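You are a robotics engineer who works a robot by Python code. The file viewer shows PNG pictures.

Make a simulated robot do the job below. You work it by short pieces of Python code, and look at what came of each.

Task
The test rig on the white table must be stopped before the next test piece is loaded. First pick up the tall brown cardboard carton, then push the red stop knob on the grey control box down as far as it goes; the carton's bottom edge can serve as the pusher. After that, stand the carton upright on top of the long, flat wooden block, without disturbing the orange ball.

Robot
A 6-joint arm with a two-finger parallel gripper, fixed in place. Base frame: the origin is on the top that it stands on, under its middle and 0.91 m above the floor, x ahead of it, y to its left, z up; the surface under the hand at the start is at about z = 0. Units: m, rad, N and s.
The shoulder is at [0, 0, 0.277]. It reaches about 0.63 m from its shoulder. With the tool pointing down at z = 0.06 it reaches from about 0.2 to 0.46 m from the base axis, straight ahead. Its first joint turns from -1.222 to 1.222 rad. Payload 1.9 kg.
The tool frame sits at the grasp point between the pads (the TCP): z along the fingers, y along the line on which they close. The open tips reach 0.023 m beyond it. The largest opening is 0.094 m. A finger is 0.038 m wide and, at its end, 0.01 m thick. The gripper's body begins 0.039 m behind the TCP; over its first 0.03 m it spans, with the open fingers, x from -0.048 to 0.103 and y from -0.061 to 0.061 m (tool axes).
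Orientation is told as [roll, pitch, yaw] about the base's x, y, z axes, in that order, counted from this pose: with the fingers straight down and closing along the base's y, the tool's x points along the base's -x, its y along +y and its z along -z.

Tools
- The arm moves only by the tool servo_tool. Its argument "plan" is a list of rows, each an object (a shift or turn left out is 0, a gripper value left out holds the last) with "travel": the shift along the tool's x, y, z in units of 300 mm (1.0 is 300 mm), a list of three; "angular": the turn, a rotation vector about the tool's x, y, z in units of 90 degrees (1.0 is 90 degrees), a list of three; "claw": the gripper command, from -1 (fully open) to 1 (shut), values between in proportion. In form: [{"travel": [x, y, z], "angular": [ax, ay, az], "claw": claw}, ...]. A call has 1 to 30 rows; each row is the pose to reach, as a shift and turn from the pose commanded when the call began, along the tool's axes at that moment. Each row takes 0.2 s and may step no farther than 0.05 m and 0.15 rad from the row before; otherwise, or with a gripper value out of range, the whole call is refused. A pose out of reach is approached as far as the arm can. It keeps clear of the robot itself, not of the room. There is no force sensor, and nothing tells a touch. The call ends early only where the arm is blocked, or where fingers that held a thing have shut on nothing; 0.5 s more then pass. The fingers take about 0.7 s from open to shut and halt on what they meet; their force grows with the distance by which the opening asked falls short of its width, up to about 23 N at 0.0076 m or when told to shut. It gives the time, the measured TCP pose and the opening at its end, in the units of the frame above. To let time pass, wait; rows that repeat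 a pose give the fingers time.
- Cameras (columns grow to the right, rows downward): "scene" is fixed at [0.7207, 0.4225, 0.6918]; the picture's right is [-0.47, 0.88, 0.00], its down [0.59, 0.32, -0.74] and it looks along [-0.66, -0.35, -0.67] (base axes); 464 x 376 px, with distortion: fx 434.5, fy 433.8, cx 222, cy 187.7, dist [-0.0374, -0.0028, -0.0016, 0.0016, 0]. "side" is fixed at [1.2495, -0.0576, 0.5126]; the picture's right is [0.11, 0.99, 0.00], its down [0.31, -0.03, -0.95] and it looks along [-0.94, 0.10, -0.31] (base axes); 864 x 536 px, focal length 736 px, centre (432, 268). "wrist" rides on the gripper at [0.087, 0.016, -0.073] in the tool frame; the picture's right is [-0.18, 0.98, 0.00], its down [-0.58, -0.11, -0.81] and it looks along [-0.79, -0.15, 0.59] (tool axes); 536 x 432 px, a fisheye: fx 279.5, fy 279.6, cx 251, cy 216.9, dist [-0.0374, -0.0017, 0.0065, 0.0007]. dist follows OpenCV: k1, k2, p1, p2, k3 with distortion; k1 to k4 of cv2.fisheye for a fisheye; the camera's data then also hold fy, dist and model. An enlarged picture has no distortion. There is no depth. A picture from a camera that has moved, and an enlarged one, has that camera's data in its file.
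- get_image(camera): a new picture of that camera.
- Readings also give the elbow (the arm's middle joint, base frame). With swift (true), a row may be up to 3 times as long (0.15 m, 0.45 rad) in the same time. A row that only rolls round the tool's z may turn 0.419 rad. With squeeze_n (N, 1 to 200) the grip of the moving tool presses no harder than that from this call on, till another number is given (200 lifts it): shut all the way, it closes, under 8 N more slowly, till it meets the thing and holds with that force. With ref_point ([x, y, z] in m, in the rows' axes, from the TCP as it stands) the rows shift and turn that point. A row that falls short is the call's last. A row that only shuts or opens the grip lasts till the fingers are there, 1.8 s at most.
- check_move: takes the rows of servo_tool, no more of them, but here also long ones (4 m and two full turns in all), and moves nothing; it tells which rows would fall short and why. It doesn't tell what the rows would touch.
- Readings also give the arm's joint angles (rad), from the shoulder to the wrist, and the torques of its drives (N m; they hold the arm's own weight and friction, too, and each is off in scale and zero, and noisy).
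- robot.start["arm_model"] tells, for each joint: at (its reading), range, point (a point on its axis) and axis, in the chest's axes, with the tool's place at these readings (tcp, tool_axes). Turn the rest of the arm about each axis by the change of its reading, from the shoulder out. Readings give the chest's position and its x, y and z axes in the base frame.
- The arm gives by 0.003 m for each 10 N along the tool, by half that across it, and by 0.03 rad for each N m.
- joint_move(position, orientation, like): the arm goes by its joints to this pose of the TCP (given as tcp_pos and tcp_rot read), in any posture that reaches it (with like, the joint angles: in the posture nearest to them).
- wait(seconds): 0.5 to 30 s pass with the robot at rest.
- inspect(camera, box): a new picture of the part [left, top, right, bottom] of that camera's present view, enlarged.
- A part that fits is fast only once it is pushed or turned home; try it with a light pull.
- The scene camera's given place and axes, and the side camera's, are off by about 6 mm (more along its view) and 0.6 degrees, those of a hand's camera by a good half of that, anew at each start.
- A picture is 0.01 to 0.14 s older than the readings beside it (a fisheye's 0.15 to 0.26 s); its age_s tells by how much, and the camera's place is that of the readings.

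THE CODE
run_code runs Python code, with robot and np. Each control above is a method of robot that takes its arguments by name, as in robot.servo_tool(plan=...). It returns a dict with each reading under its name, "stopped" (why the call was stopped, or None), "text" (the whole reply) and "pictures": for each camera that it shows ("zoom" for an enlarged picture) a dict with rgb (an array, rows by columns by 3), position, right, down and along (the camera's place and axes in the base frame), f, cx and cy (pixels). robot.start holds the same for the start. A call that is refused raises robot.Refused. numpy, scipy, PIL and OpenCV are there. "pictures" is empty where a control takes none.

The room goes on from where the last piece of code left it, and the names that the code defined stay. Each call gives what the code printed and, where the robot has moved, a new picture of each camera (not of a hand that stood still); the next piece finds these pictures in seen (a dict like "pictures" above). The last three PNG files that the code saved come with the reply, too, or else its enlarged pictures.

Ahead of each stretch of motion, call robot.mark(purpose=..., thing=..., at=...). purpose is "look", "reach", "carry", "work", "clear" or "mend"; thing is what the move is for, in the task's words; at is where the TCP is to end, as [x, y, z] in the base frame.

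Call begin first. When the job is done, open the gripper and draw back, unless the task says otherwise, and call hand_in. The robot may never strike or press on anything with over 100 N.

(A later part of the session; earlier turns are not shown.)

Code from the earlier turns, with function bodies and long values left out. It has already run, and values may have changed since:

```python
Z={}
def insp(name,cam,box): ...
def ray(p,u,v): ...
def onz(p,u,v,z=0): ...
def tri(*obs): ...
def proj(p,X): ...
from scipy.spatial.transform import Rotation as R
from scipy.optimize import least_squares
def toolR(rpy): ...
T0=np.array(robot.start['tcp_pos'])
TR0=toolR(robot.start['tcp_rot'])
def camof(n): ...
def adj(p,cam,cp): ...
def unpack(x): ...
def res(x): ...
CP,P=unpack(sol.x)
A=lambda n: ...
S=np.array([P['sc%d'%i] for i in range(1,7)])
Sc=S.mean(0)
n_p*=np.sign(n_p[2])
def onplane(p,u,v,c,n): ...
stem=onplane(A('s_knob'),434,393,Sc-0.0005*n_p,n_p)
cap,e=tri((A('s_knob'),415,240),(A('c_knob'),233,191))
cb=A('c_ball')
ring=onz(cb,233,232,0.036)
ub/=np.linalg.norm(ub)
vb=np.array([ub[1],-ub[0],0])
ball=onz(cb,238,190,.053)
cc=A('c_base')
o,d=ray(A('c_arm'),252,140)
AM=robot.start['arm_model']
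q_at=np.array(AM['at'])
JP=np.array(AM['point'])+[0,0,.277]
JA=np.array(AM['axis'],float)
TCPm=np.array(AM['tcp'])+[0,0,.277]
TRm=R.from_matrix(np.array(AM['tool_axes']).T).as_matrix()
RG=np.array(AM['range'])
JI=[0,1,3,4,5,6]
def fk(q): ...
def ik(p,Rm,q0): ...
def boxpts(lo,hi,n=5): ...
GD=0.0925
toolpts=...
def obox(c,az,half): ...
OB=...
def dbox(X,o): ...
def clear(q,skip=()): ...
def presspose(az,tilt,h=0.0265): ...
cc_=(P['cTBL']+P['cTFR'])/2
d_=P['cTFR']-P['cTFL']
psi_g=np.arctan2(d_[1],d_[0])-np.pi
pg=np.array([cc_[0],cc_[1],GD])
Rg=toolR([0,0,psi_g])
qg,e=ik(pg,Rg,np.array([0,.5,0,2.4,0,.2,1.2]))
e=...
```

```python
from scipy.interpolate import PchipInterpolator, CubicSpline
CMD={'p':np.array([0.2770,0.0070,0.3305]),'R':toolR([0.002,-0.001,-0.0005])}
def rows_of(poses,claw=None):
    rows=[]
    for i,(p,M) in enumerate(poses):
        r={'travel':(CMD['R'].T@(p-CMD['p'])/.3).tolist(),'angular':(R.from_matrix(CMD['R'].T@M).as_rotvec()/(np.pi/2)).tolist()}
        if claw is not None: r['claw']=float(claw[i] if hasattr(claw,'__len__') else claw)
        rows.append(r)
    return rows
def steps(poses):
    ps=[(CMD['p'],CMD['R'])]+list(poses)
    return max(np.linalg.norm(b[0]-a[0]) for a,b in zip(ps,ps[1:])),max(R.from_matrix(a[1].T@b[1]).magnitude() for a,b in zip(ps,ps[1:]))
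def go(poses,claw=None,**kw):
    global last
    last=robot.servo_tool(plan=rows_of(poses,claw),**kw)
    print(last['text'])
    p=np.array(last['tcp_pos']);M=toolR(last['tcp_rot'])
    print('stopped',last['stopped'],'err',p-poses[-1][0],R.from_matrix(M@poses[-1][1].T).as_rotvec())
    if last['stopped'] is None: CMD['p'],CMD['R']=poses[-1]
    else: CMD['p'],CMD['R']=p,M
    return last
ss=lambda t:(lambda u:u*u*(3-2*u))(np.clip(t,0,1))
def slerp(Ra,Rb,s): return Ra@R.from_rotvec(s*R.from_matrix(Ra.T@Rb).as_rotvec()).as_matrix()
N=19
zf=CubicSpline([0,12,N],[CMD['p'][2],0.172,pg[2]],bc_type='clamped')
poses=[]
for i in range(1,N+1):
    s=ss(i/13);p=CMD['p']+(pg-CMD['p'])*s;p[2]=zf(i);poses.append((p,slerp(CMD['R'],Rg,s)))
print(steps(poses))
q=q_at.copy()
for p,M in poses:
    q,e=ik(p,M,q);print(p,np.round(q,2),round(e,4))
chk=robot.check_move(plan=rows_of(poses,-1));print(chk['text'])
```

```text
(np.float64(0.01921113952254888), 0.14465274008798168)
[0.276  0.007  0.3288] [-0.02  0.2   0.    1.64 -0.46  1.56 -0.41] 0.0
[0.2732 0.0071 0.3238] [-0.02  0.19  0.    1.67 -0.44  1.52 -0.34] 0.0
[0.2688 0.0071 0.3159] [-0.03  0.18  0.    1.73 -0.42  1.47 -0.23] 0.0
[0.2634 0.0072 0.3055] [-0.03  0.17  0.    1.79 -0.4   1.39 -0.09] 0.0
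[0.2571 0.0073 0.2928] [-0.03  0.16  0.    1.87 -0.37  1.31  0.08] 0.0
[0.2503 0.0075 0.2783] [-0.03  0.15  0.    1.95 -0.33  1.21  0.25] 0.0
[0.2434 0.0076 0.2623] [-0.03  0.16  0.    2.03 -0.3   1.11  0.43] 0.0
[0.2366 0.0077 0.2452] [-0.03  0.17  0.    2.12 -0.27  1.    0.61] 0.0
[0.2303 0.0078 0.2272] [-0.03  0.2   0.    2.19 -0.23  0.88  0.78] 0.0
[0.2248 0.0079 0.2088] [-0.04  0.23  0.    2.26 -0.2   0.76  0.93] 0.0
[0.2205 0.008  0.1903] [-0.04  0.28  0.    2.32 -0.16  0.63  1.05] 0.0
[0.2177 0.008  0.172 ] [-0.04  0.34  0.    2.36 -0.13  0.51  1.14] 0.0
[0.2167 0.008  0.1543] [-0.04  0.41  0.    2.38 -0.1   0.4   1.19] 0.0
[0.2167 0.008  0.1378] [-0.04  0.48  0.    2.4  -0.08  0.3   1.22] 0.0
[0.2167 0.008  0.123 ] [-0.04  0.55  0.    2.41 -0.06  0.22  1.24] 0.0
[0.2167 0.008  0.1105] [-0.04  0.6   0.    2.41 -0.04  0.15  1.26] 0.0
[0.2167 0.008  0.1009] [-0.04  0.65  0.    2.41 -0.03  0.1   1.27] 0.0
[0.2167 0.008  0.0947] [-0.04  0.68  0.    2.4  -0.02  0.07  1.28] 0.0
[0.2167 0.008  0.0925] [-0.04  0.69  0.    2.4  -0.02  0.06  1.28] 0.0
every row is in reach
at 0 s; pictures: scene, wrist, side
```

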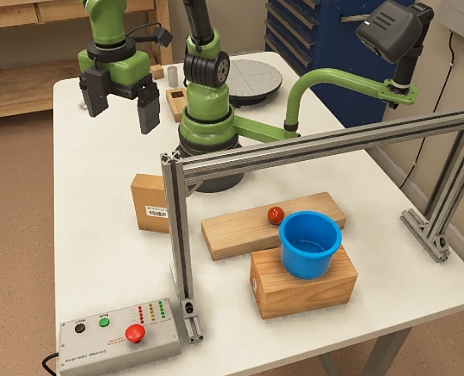

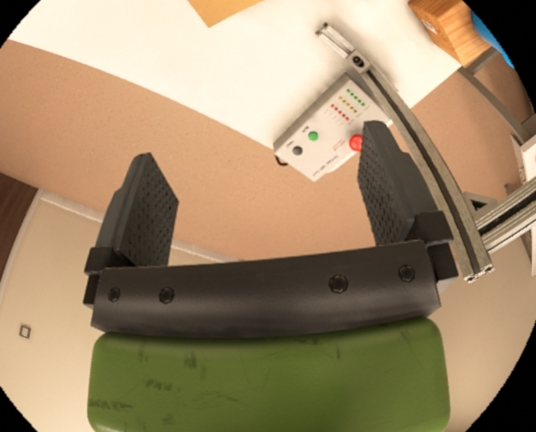

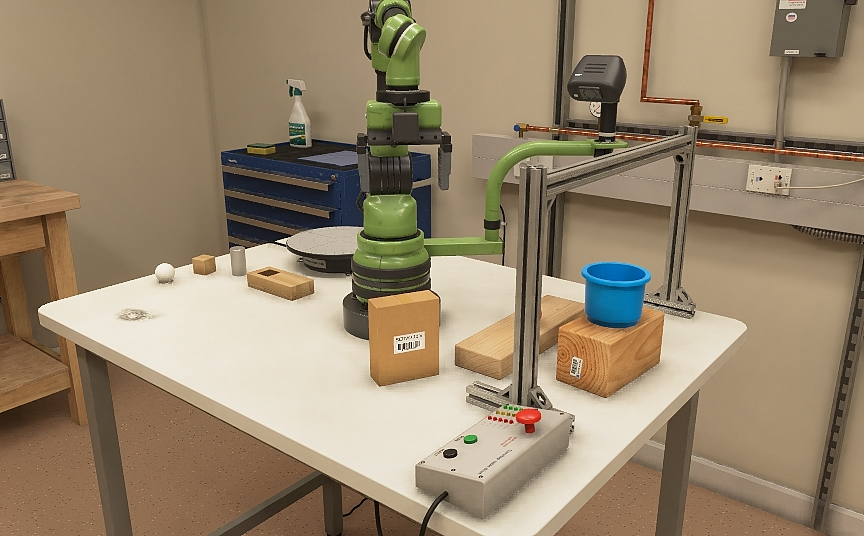

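```python
robot.mark(purpose='reach',thing='tall brown cardboard carton',at=pg.tolist())
go(poses,-1)
insp('s_g1','side',[320,220,500,400])
insp('w_g1','wrist',[80,40,460,340])
```

```text
time: 4.2
tcp_pos: [0.2164, 0.0078, 0.0929]
tcp_rot: [0.0, -0.005, -1.256]
finger_gap: 0.0941
joint angles: [-0.04, 0.688, 0.0, 2.405, -0.08, 0.056, 1.347]
joint torques: [0.11, -4.38, -0.02, -0.78, -0.05, -0.07, 0.05]
elbow: [0.1801, 0.0081, 0.4611]
joints allow a turn about the tool's z of: [1.92, -4.538]
chest position: [0.0005, 0.0002, 0.2761]
chest axes: [[1.0, 0.0, 0.0], [0.0, 1.0, 0.0], [0.0, 0.0, 1.0]]
stopped None err [-0.0003 -0.0002  0.0004] [-0.0048 -0.0015  0.0006]
s_g1 (536, 864, 3) {'position': array([ 1.2495, -0.0576,  0.5126]), 'right': array([0.11  , 0.9939, 0.    ]), 'down': array([ 0.3097, -0.0343, -0.9502]), 'along': array([-0.9444,  0.1045, -0.3116]), 'f': 2192.6, 'cx': 497.5, 'cy': 142.9, 'age_s': 0.07}
w_g1 (536, 536, 3) {'position': array([0.2054, 0.0959, 0.1651]), 'right': array([0.9916, 0.1293, 0.0002]), 'down': array([ 0.0761, -0.5847,  0.8077]), 'along': array([ 0.1046, -0.8009, -0.5896]), 'f': 254.4, 'cx': 225.1, 'cy': 319.2, 'age_s': 0.181}
at 4 s; pictures: scene, wrist, side, s_g1.png, w_g1.png
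```

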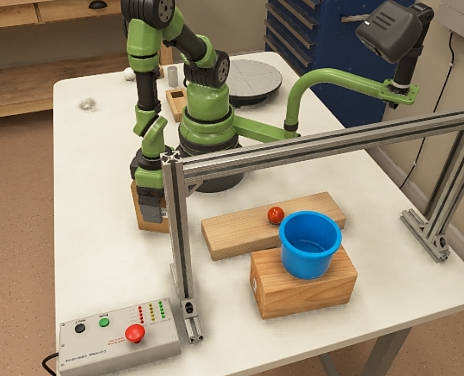

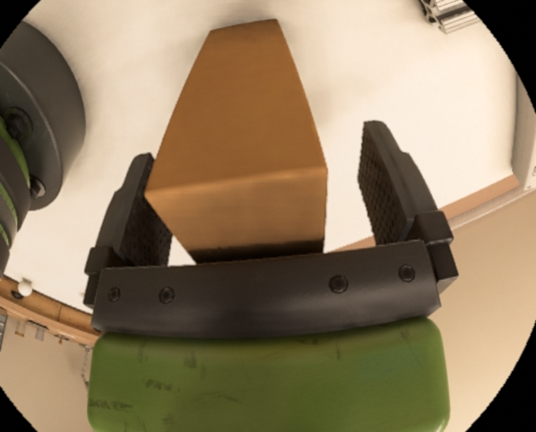

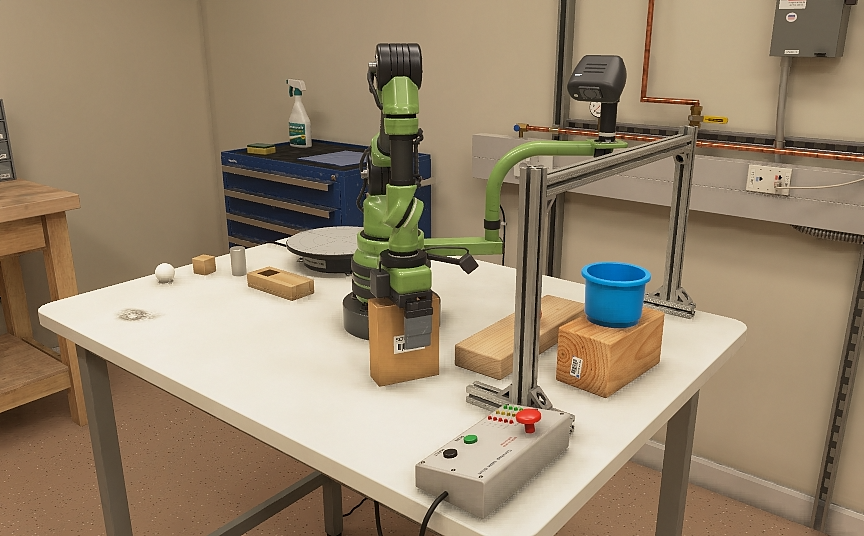

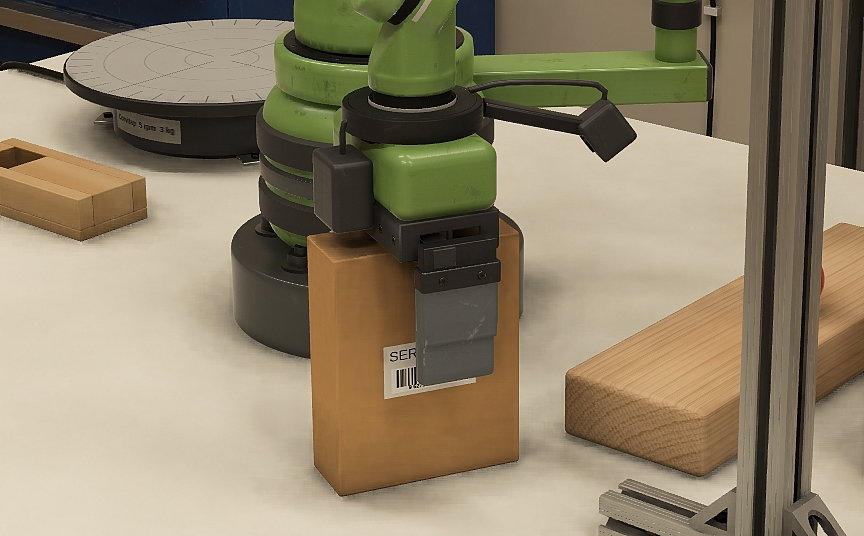

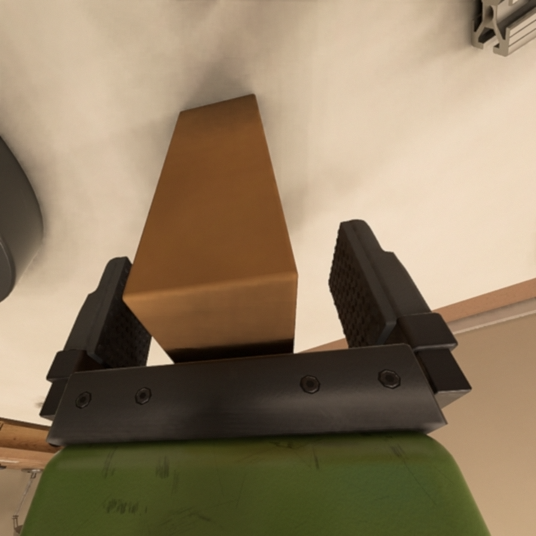

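```python
w=A('w_g1');Tp=np.array(last['tcp_pos']);TM=toolR(last['tcp_rot'])
for u,v in((180,112),(255,94)): print(TM.T@(onz(w,u,v,0.0005)-Tp))
for u,v in((123,297),(298,275)): print(TM.T@(onz(w,u,v,0.1262)-Tp))
pp,Rp=presspose(65,26)
pre=pp+0.014*n_p
print(pp,pre)
def spline_path(way,ts,N):
    cs=CubicSpline(ts,np.array(way),bc_type='clamped');return [cs(i) for i in range(1,N+1)]
N=22
way=[pg,pg+[0.012,-0.002,0.055],[0.32,0.0,0.205],[0.42,0.045,0.215],pre+0.012*n_p+[0,-0.008,0],pre]
ts=[0,4,9,14,19,22]
pts=spline_path(way,ts,N)
poses2=[(p,slerp(Rg,Rp,ss((i+1-3)/13))) for i,p in enumerate(pts)]
print(steps(poses2))
q=qg.copy()
for p,M in poses2:
    q,e=ik(p,M,q);print(p,np.round(q,2),round(e,4),clear(q)[:3],round((toolpts['carton']@M.T+p)[:,2].min(),3))
```

```text
[ 0.049  -0.0166  0.0922]
[0.0489 0.0222 0.0922]
[ 0.0478 -0.0167 -0.0335]
[ 0.0473  0.0222 -0.0335]
[0.4647 0.1281 0.177 ] [0.4629 0.1263 0.1908]
(np.float64(0.023434679172974458), 0.10990433593973854)
[0.2167 0.008  0.0977] [-0.04  0.66  0.    2.4  -0.02  0.08  1.27] 0.0 [('carton-block', 0.034), ('fing-block', 0.076), ('body-base', 0.084)] 0.005
[0.2178 0.0079 0.1111] [-0.04  0.6   0.    2.4  -0.04  0.16  1.25] 0.0 [('carton-block', 0.035), ('fing-block', 0.084), ('body-base', 0.085)] 0.019
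[0.2214 0.0073 0.1289] [-0.03  0.53  0.    2.38 -0.07  0.27  1.22] 0.0 [('carton-block', 0.036), ('body-base', 0.089), ('carton-foot', 0.092)] 0.036
[0.2287 0.006  0.1475] [-0.02  0.46  0.    2.33 -0.07  0.4   1.16] 0.0 [('carton-block', 0.044), ('carton-foot', 0.086), ('body-base', 0.096)] 0.054
[0.2408 0.0038 0.164 ] [ 0.01  0.42  0.    2.26 -0.04  0.52  1.07] 0.0 [('carton-block', 0.057), ('carton-foot', 0.077), ('cam-post', 0.105)] 0.069
[0.257  0.0014 0.1778] [ 0.05  0.42  0.    2.17 -0.    0.64  1.  ] 0.0 [('carton-foot', 0.069), ('carton-block', 0.074), ('cam-post', 0.088)] 0.081
[ 0.2763 -0.0006  0.1891] [0.09 0.43 0.   2.06 0.05 0.75 0.94] 0.0 [('carton-foot', 0.064), ('cam-post', 0.071), ('cam-beam', 0.076)] 0.09
[ 0.2976 -0.0013  0.1982] [0.12 0.47 0.   1.95 0.1  0.84 0.91] 0.0 [('cam-post', 0.056), ('cam-beam', 0.062), ('carton-foot', 0.068)] 0.096
[0.32  0.    0.205] [0.14 0.51 0.   1.84 0.16 0.92 0.9 ] 0.0 [('cam-post', 0.046), ('cam-beam', 0.056), ('carton-post', 0.071)] 0.101
[0.3424 0.004  0.2098] [0.16 0.56 0.   1.73 0.22 0.97 0.92] 0.0 [('cam-post', 0.048), ('cam-beam', 0.058), ('carton-post', 0.061)] 0.104
[0.3642 0.0106 0.213 ] [0.16 0.62 0.   1.63 0.29 1.01 0.95] 0.0 [('cam-post', 0.046), ('carton-post', 0.046), ('cam-beam', 0.057)] 0.107
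[0.3848 0.0198 0.2147] [0.15 0.67 0.   1.55 0.35 1.03 1.  ] 0.0 [('carton-post', 0.043), ('cam-post', 0.052), ('cam-beam', 0.066)] 0.108
[0.4036 0.0313 0.2153] [0.13 0.72 0.   1.47 0.41 1.03 1.05] 0.0 [('carton-post', 0.05), ('cam-post', 0.063), ('carton-ctl', 0.071)] 0.109
[0.42  0.045 0.215] [0.1  0.76 0.   1.4  0.46 1.02 1.11] 0.0 [('carton-post', 0.059), ('carton-ctl', 0.062), ('fing-post', 0.066)] 0.109
[0.4335 0.0606 0.2141] [0.06 0.8  0.   1.33 0.49 1.01 1.18] 0.0 [('carton-ctl', 0.057), ('body-post', 0.059), ('carton-knob', 0.062)] 0.109
[0.4442 0.0769 0.2126] [0.02 0.84 0.   1.26 0.49 1.   1.24] 0.0 [('carton-knob', 0.049), ('body-post', 0.05), ('carton-ctl', 0.055)] 0.107
[0.4523 0.0926 0.2103] [-0.02  0.88  0.    1.19  0.47  1.    1.3 ] 0.0 [('carton-knob', 0.037), ('body-post', 0.044), ('carton-ctl', 0.053)] 0.105
[0.4579 0.1063 0.207 ] [-0.05  0.91  0.    1.14  0.45  0.99  1.35] 0.0 [('carton-knob', 0.029), ('body-post', 0.038), ('carton-ctl', 0.05)] 0.102
[0.4613 0.1167 0.2026] [-0.08  0.94  0.    1.11  0.45  0.98  1.38] 0.0 [('carton-knob', 0.022), ('body-post', 0.034), ('carton-ctl', 0.045)] 0.097
[0.4628 0.1229 0.1973] [-0.09  0.96  0.    1.1   0.45  0.97  1.4 ] 0.0 [('carton-knob', 0.017), ('body-post', 0.032), ('carton-ctl', 0.04)] 0.092
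[0.463  0.1257 0.1928] [-0.1   0.97  0.    1.1   0.46  0.95  1.4 ] 0.0 [('carton-knob', 0.013), ('body-post', 0.031), ('carton-ctl', 0.035)] 0.087
[0.4629 0.1263 0.1908] [-0.1   0.97  0.    1.1   0.47  0.94  1.39] 0.0 [('carton-knob', 0.011), ('body-post', 0.03), ('carton-ctl', 0.033)] 0.085
at 4 s; pictures: none, as the robot has not moved
```

```python
for u,v in((83,400),(143,395),(310,384),(389,379)): print(TM.T@(onplane(w,u,v,Tp+TM@[0.027,0,0],TM[:,0])-Tp))
print(TM.T@(w['position']-Tp))
sg=A('s_g1')
for L in([-.019,.057,.023],[.019,.057,.023],[-.027,.0215,-.0476],[-.027,.0393,-.0476]): print(proj(sg,Tp+TM@L))
```

```text
[ 0.027  -0.0356 -0.0491]
[ 0.027  -0.0185 -0.0488]
[ 0.027   0.0232 -0.049 ]
[ 0.027   0.0402 -0.0491]
[ 0.0863  0.0144 -0.072 ]
[421.8007 387.1159]
[493.5046 374.3181]
[378.0524 229.2489]
[391.412 240.973]
at 4 s; pictures: none, as the robot has not moved
```

```python
go([(pg,Rg)],1)
p=insp('w_g2','wrist',[80,0,460,340])
```

```text
time: 5.3
tcp_pos: [0.2166, 0.0078, 0.0928]
tcp_rot: [0.0, -0.005, -1.256]
finger_gap: 0.0395
joint angles: [-0.04, 0.688, 0.0, 2.405, -0.089, 0.058, 1.356]
joint torques: [0.09, -4.96, -0.11, -1.06, 0.08, 0.03, -0.07]
elbow: [0.1801, 0.0081, 0.4611]
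joints allow a turn about the tool's z of: [1.92, -4.538]
chest position: [0.0005, 0.0002, 0.2761]
chest axes: [[1.0, 0.0, 0.0], [0.0, 1.0, 0.0], [0.0, 0.0, 1.0]]
stopped None err [-0.0001 -0.0002  0.0003] [-0.0048 -0.0015  0.0006]
w_g2 (536, 536, 3) {'position': array([0.2056, 0.0959, 0.165 ]), 'right': array([ 0.9916,  0.1293, -0.0006]), 'down': array([ 0.0767, -0.5842,  0.808 ]), 'along': array([ 0.1041, -0.8012, -0.5893]), 'f': 220.4, 'cx': 222.6, 'cy': 360.9, 'age_s': 0.195}
at 5 s; pictures: scene, wrist, side, w_g2.png
```

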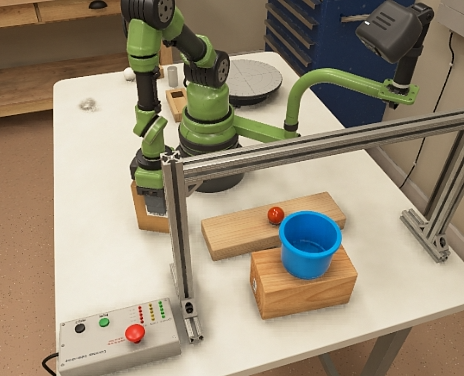

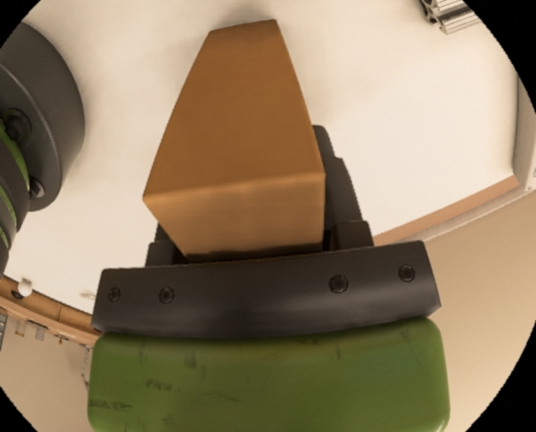

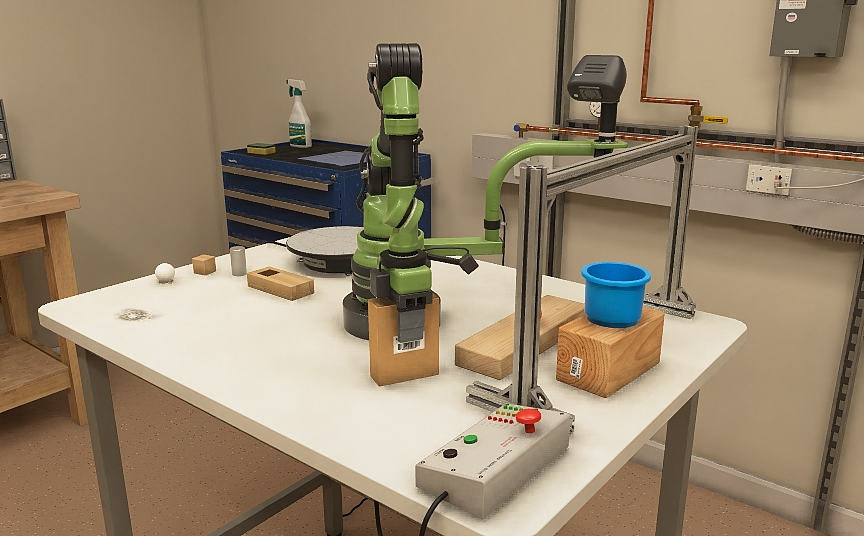

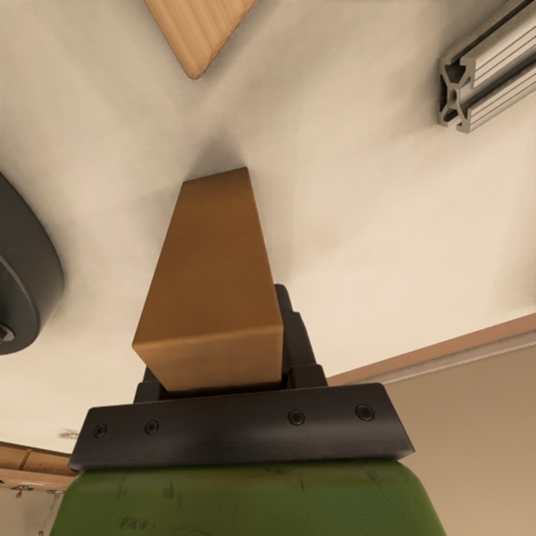

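```python
RgM=toolR(last['tcp_rot']);pgM=np.array(last['tcp_pos']);wr_grasp=seen['wrist']['rgb'].copy()
chk=robot.check_move(plan=rows_of(poses2,1));print(chk['text'])
if 'every row is in reach' in chk['text']:
    robot.mark(purpose='carry',thing='tall brown cardboard carton, to the red stop knob',at=pre.tolist())
    go(poses2,1)
    insp('s_p1','side',[400,230,620,470])
    insp('s_p1k','side',[490,385,570,445])
    insp('c_p1k','scene',[85,270,185,360])
```

```text
every row is in reach
time: 10.1
tcp_pos: [0.4634, 0.1262, 0.1903]
tcp_rot: [0.08, 0.624, -1.96]
finger_gap: 0.0395
joint angles: [-0.099, 0.974, 0.0, 1.1, 0.473, 0.942, 1.393]
joint torques: [-0.16, -9.44, 0.17, -3.69, 0.8, -0.02, -0.05]
elbow: [0.2254, 0.0231, 0.403]
joints allow a turn about the tool's z of: [1.571, -4.363]
chest position: [0.0005, 0.0002, 0.2761]
chest axes: [[1.0, 0.0, 0.0], [0.0, 1.0, 0.0], [0.0, 0.0, 1.0]]
stopped None err [ 0.0005 -0.0001 -0.0005] [-0.0015 -0.0013  0.0003]
s_p1 (536, 864, 3) {'position': array([ 1.2495, -0.0576,  0.5126]), 'right': array([0.11  , 0.9939, 0.    ]), 'down': array([ 0.3097, -0.0343, -0.9502]), 'along': array([-0.9444,  0.1045, -0.3116]), 'f': 1644.5, 'cx': 257.8, 'cy': 84.9, 'age_s': 0.101}
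s_p1k (536, 864, 3) {'position': array([ 1.2495, -0.0576,  0.5126]), 'right': array([0.11  , 0.9939, 0.    ]), 'down': array([ 0.3097, -0.0343, -0.9502]), 'along': array([-0.9444,  0.1045, -0.3116]), 'f': 6577.8, 'cx': -443.5, 'cy': -1045.2, 'age_s': 0.101}
c_p1k (380, 464, 3) {'position': array([0.7207, 0.4225, 0.6918]), 'right': array([-0.4744,  0.8803,  0.    ]), 'down': array([ 0.588 ,  0.3169, -0.7442]), 'along': array([-0.6552, -0.3531, -0.6679]), 'f': 1791.6, 'cx': 594.8, 'cy': -341.1, 'age_s': 0.101}
at 10 s; pictures: scene, wrist, side, s_p1.png, s_p1k.png, c_p1k.png
```

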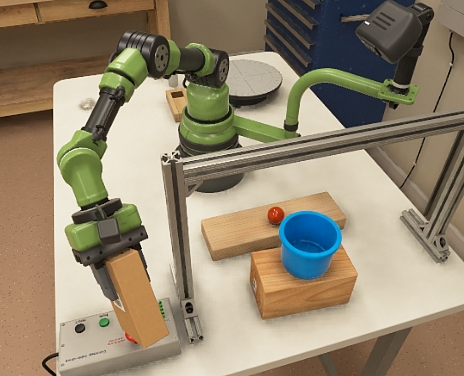

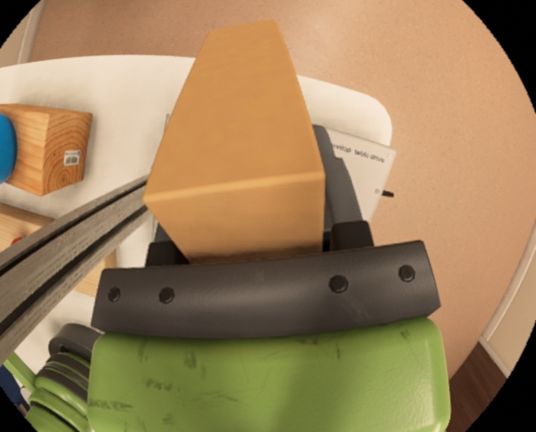

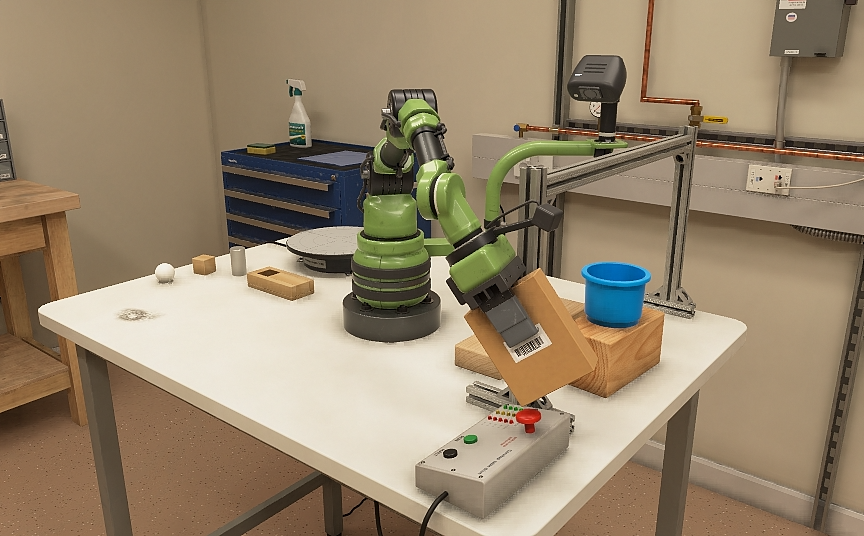

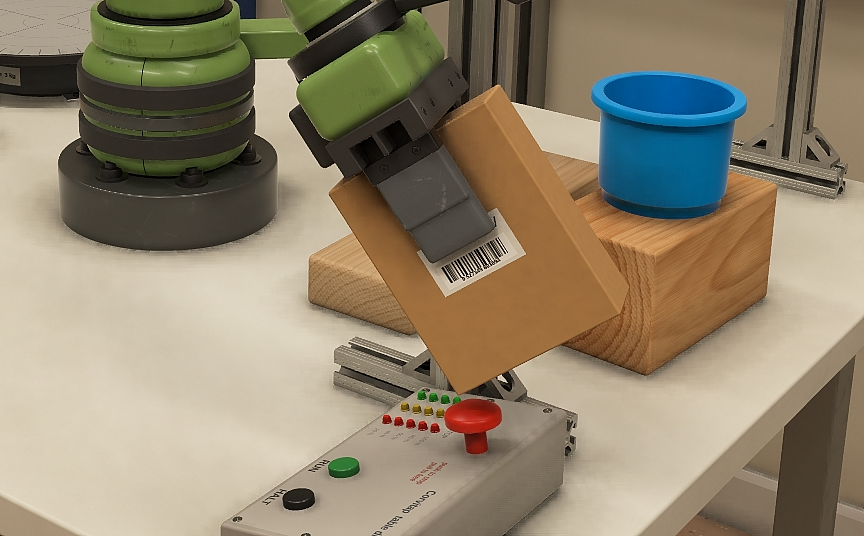

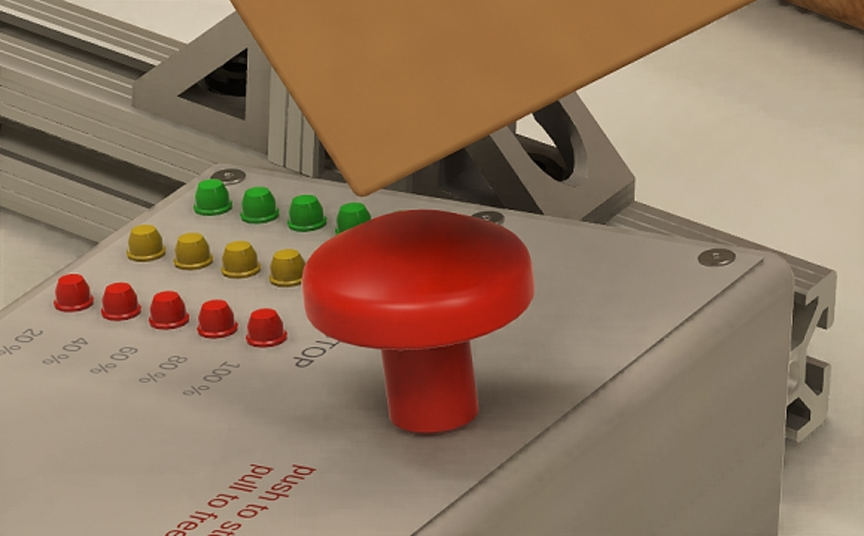

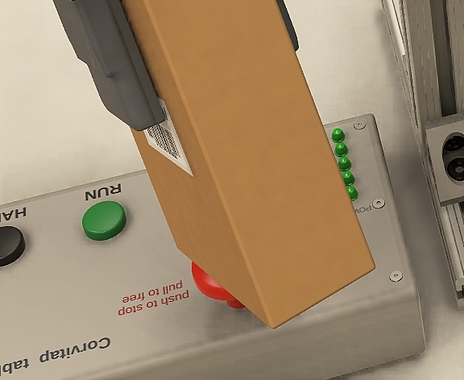

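```python
Tp=np.array(last['tcp_pos']);TM=toolR(last['tcp_rot'])
c1,e=tri((A('s_p1k'),359,198),(A('c_p1k'),177,249));print(c1,e,TM.T@(c1-Tp))
c2,e=tri((A('s_p1'),620,314),(A('c_p1k'),273,329));print(c2,e,TM.T@(c2-Tp))
em=c1-0.0198*TM[:,1];h=(em-stem)@n_p;print('edge mid height',h,'lateral',em-stem-h*n_p)
tau0=np.array(last['joint torques']);q0=np.array(last['joint angles'])
def jac(q,pt_tool):
    J=np.zeros((3,7));p,M,_=fk(q);x=p+M@pt_tool
    for i in JI:
        d=q.copy();d[i]+=1e-5;p2,M2,_=fk(d);J[:,i]=(p2+M2@pt_tool-x)/1e-5
    return J
print('torque per N',-jac(q0,np.array([-.049,0,GD])).T@n_p)
```

```text
[0.4918 0.1275 0.0879] [0.0, 0.0] [-0.0501  0.0185  0.0919]
[0.5218 0.2013 0.1458] [0.0001, 0.0001] [0.0484 0.0183 0.0914]
edge mid height 0.04003206861482041 lateral [-0.0011 -0.0009 -0.0003]
torque per N [-0.0439  0.4514  0.      0.2109 -0.0502 -0.0104  0.0001]
at 10 s; pictures: none, as the robot has not moved
```

```python
lat=np.array([0.0008,0.0007,0.0002])
pr1=pre-0.026*n_p+lat
robot.mark(purpose='work',thing='red stop knob',at=pr1.tolist())
N=8
go([(pre+(pr1-pre)*ss(i/N),Rp) for i in range(1,N+1)],1)
print('dtau',np.array(last['joint torques'])-tau0)
insp('s_p2','side',[400,230,620,470])
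insp('s_p2k','side',[490,385,570,445])
```

```text
time: 11.9
tcp_pos: [0.4668, 0.1285, 0.1735]
tcp_rot: [0.079, 0.624, -1.96]
finger_gap: 0.0395
joint angles: [-0.103, 1.025, 0.0, 1.079, 0.499, 0.915, 1.379]
joint torques: [-0.79, -2.43, 0.06, -0.39, -0.17, -0.58, -0.12]
elbow: [0.2303, 0.0241, 0.3903]
joints allow a turn about the tool's z of: [1.571, -4.363]
chest position: [0.0005, 0.0002, 0.2761]
chest axes: [[1.0, 0.0, 0.0002], [0.0, 1.0, 0.0001], [-0.0002, -0.0001, 1.0]]
stopped None err [-0.0002 -0.0019  0.0081] [-0.0012 -0.0005  0.0009]
dtau [-0.63  7.01 -0.11  3.3  -0.97 -0.56 -0.07]
s_p2 (536, 864, 3) {'position': array([ 1.2495, -0.0576,  0.5126]), 'right': array([0.11  , 0.9939, 0.    ]), 'down': array([ 0.3097, -0.0343, -0.9502]), 'along': array([-0.9444,  0.1045, -0.3116]), 'f': 1644.5, 'cx': 257.8, 'cy': 84.9, 'age_s': 0.098}
s_p2k (536, 864, 3) {'position': array([ 1.2495, -0.0576,  0.5126]), 'right': array([0.11  , 0.9939, 0.    ]), 'down': array([ 0.3097, -0.0343, -0.9502]), 'along': array([-0.9444,  0.1045, -0.3116]), 'f': 6577.8, 'cx': -443.5, 'cy': -1045.2, 'age_s': 0.098}
at 12 s; pictures: scene, wrist, side, s_p2.png, s_p2k.png
```

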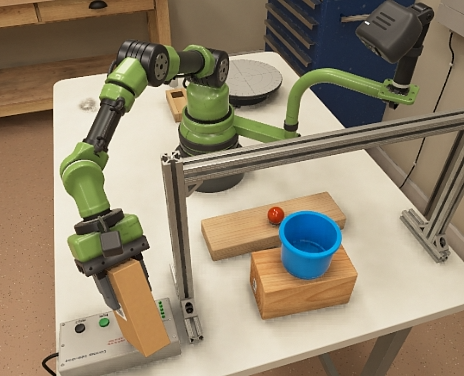

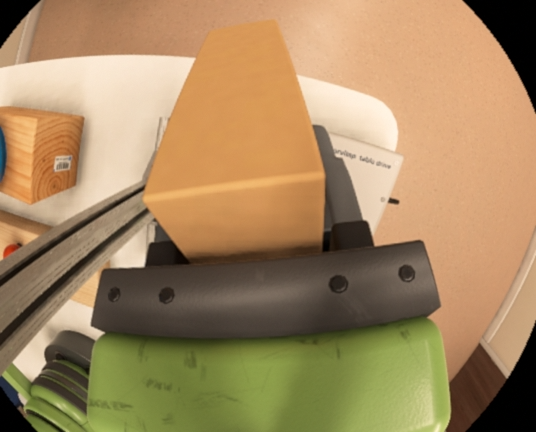

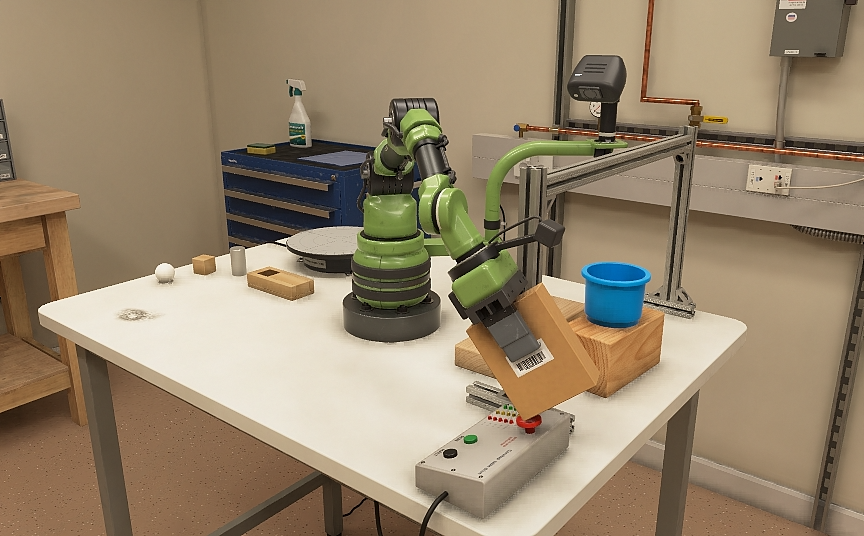

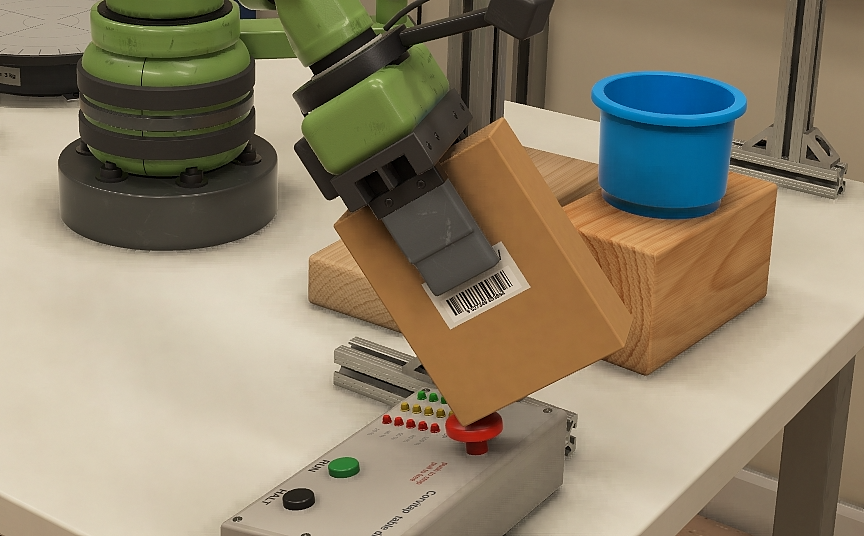

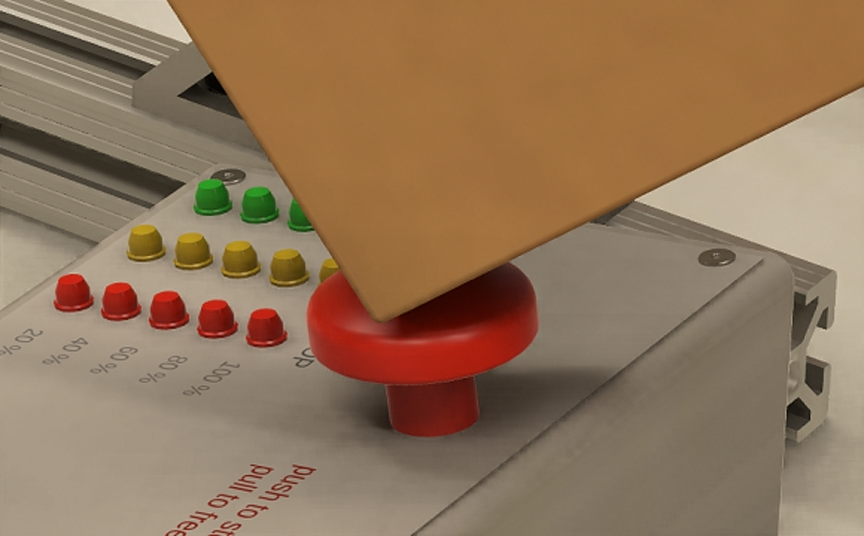

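```python
pr2=pr1-0.005*n_p
robot.mark(purpose='work',thing='red stop knob',at=pr2.tolist())
N=3
go([(pr1+(pr2-pr1)*i/N,Rp) for i in range(1,N+1)],1)
print('dtau',np.array(last['joint torques'])-tau0)
insp('s_p3k','side',[490,385,570,445])
insp('s_tt3','side',[260,215,380,285])
```

```text
time: 12.9
tcp_pos: [0.4662, 0.1277, 0.1728]
tcp_rot: [0.08, 0.627, -1.958]
finger_gap: 0.0393
joint angles: [-0.103, 1.026, 0.0, 1.079, 0.504, 0.911, 1.374]
joint torques: [0.18, 2.62, -0.09, 1.15, -0.88, -0.85, 0.02]
elbow: [0.2318, 0.0226, 0.3894]
joints allow a turn about the tool's z of: [1.571, -4.363]
chest position: [0.0004, 0.0002, 0.2761]
chest axes: [[1.0, 0.0, 0.0003], [0.0, 1.0, 0.0001], [-0.0003, -0.0001, 1.0]]
stopped None err [-0.0015 -0.0033  0.0123] [ 0.0013 -0.0024  0.0023]
dtau [ 0.34 12.06 -0.26  4.84 -1.68 -0.83  0.07]
s_p3k (536, 864, 3) {'position': array([ 1.2495, -0.0576,  0.5126]), 'right': array([0.11  , 0.9939, 0.    ]), 'down': array([ 0.3097, -0.0343, -0.9502]), 'along': array([-0.9444,  0.1045, -0.3116]), 'f': 6577.8, 'cx': -443.5, 'cy': -1045.2, 'age_s': 0.096}
s_tt3 (536, 864, 3) {'position': array([ 1.2495, -0.0576,  0.5126]), 'right': array([0.11  , 0.9939, 0.    ]), 'down': array([ 0.3097, -0.0343, -0.9502]), 'along': array([-0.9444,  0.1045, -0.3116]), 'f': 5301.5, 'cx': 1238.4, 'cy': 397.6, 'age_s': 0.096}
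at 13 s; pictures: scene, wrist, side, s_p3k.png, s_tt3.png
```

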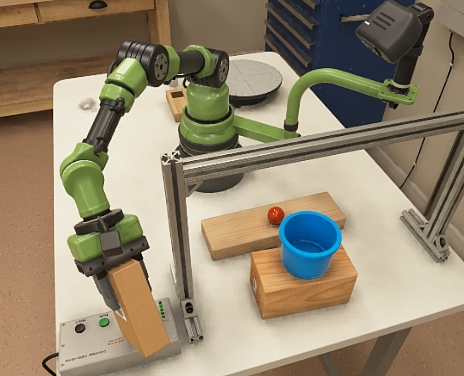

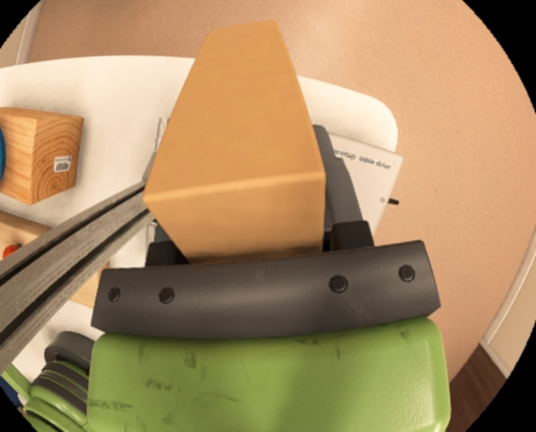

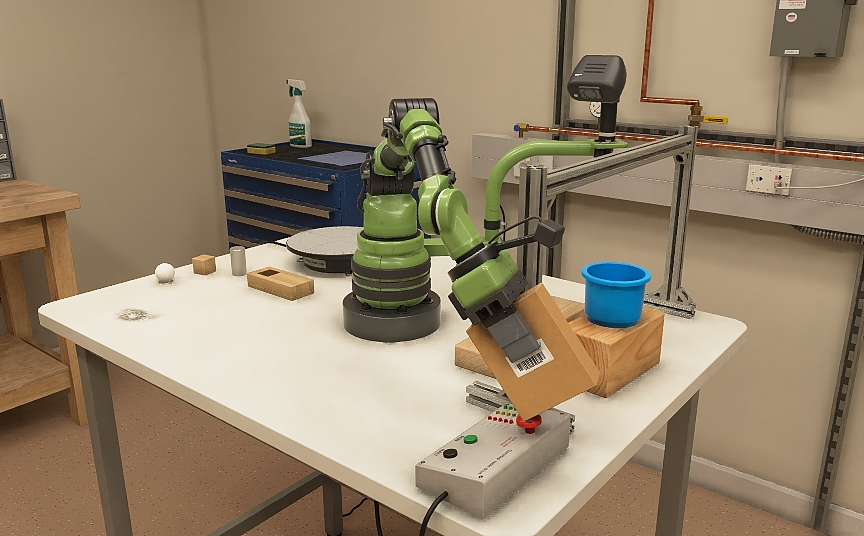

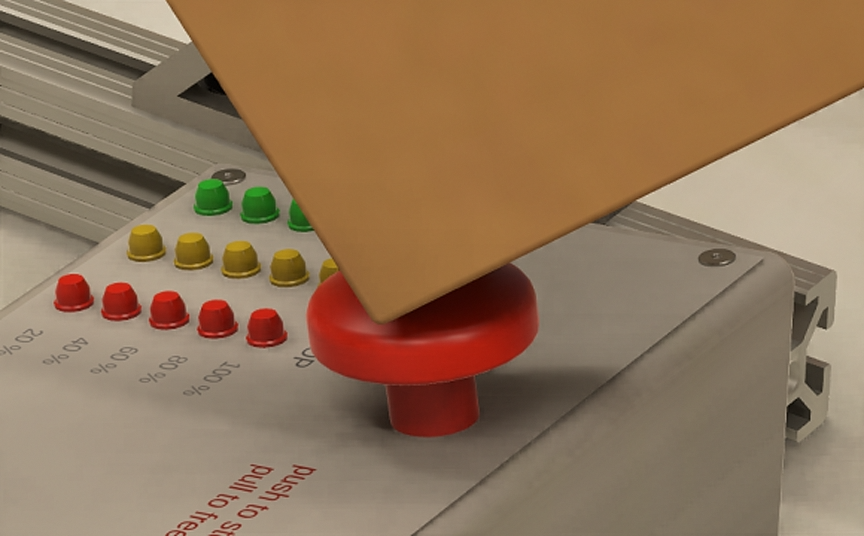

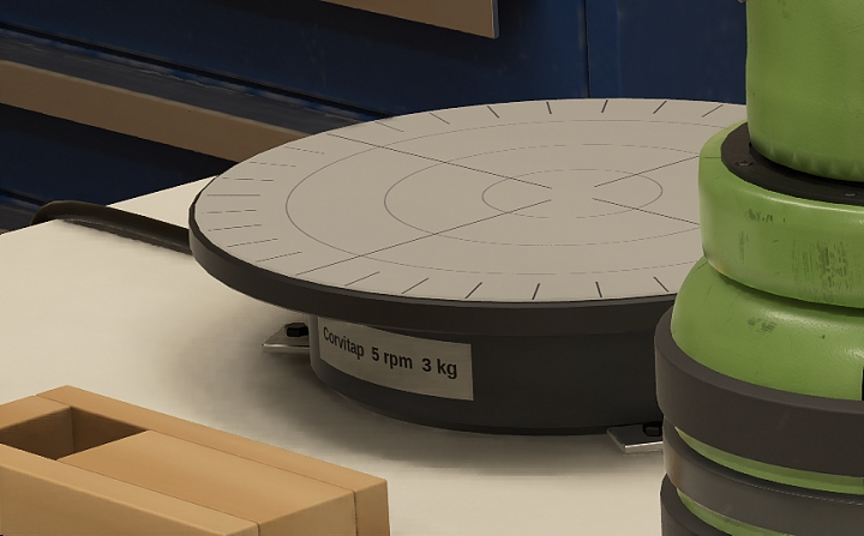

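```python
def capbottom(n):
    im=Z[n]['rgb'].astype(float);red=np.clip(((im[...,0]-im[...,1])/(im[...,0]+im[...,1]+1)-0.15)/0.5,0,1)
    return [round(float(np.mean([y0+red[y0:420,x].sum() for x in xs])),2) for xs,y0 in((range(355,375),335),(range(485,500),320))]
cbs={n:capbottom(n) for n in('s_p1k','s_p2k','s_p3k')};print(cbs)
if abs(cbs['s_p3k'][1]-cbs['s_p2k'][1])<1.5:
    robot.mark(purpose='clear',thing='red stop knob',at=pre.tolist())
    N=4
    go([(pr2+(pre-pr2)*ss(i/N),Rp) for i in range(1,N+1)],1)
    insp('s_p4k','side',[490,385,570,445]);print(capbottom('s_p4k'))
    insp('c_p4k','scene',[85,270,185,360])
    insp('s_p4','side',[400,230,620,470])
```

```text
{'s_p1k': [346.0, 331.34], 's_p2k': [379.27, 368.38], 's_p3k': [379.3, 368.52]}
time: 14.2
tcp_pos: [0.4634, 0.1269, 0.19]
tcp_rot: [0.079, 0.626, -1.961]
finger_gap: 0.0393
joint angles: [-0.101, 0.972, 0.0, 1.101, 0.473, 0.941, 1.395]
joint torques: [0.01, -10.27, 0.03, -4.12, 0.64, 0.16, 0.03]
elbow: [0.2258, 0.025, 0.4027]
joints allow a turn about the tool's z of: [1.571, -4.363]
chest position: [0.0005, 0.0002, 0.2761]
chest axes: [[1.0, 0.0, 0.0], [0.0, 1.0, 0.0], [0.0, 0.0, 1.0]]
stopped None err [ 0.0005  0.0006 -0.0008] [ 0.0007 -0.0013 -0.0001]
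s_p4k (536, 864, 3) {'position': array([ 1.2495, -0.0576,  0.5126]), 'right': array([0.11  , 0.9939, 0.    ]), 'down': array([ 0.3097, -0.0343, -0.9502]), 'along': array([-0.9444,  0.1045, -0.3116]), 'f': 6577.8, 'cx': -443.5, 'cy': -1045.2, 'age_s': 0.06}
[379.35, 368.33]
c_p4k (380, 464, 3) {'position': array([0.7207, 0.4225, 0.6918]), 'right': array([-0.4744,  0.8803,  0.    ]), 'down': array([ 0.588 ,  0.3169, -0.7442]), 'along': array([-0.6552, -0.3531, -0.6679]), 'f': 1791.6, 'cx': 594.8, 'cy': -341.1, 'age_s': 0.06}
s_p4 (536, 864, 3) {'position': array([ 1.2495, -0.0576,  0.5126]), 'right': array([0.11  , 0.9939, 0.    ]), 'down': array([ 0.3097, -0.0343, -0.9502]), 'along': array([-0.9444,  0.1045, -0.3116]), 'f': 1644.5, 'cx': 257.8, 'cy': 84.9, 'age_s': 0.06}
at 14 s; pictures: scene, wrist, side, s_p4k.png, c_p4k.png, s_p4.png
```

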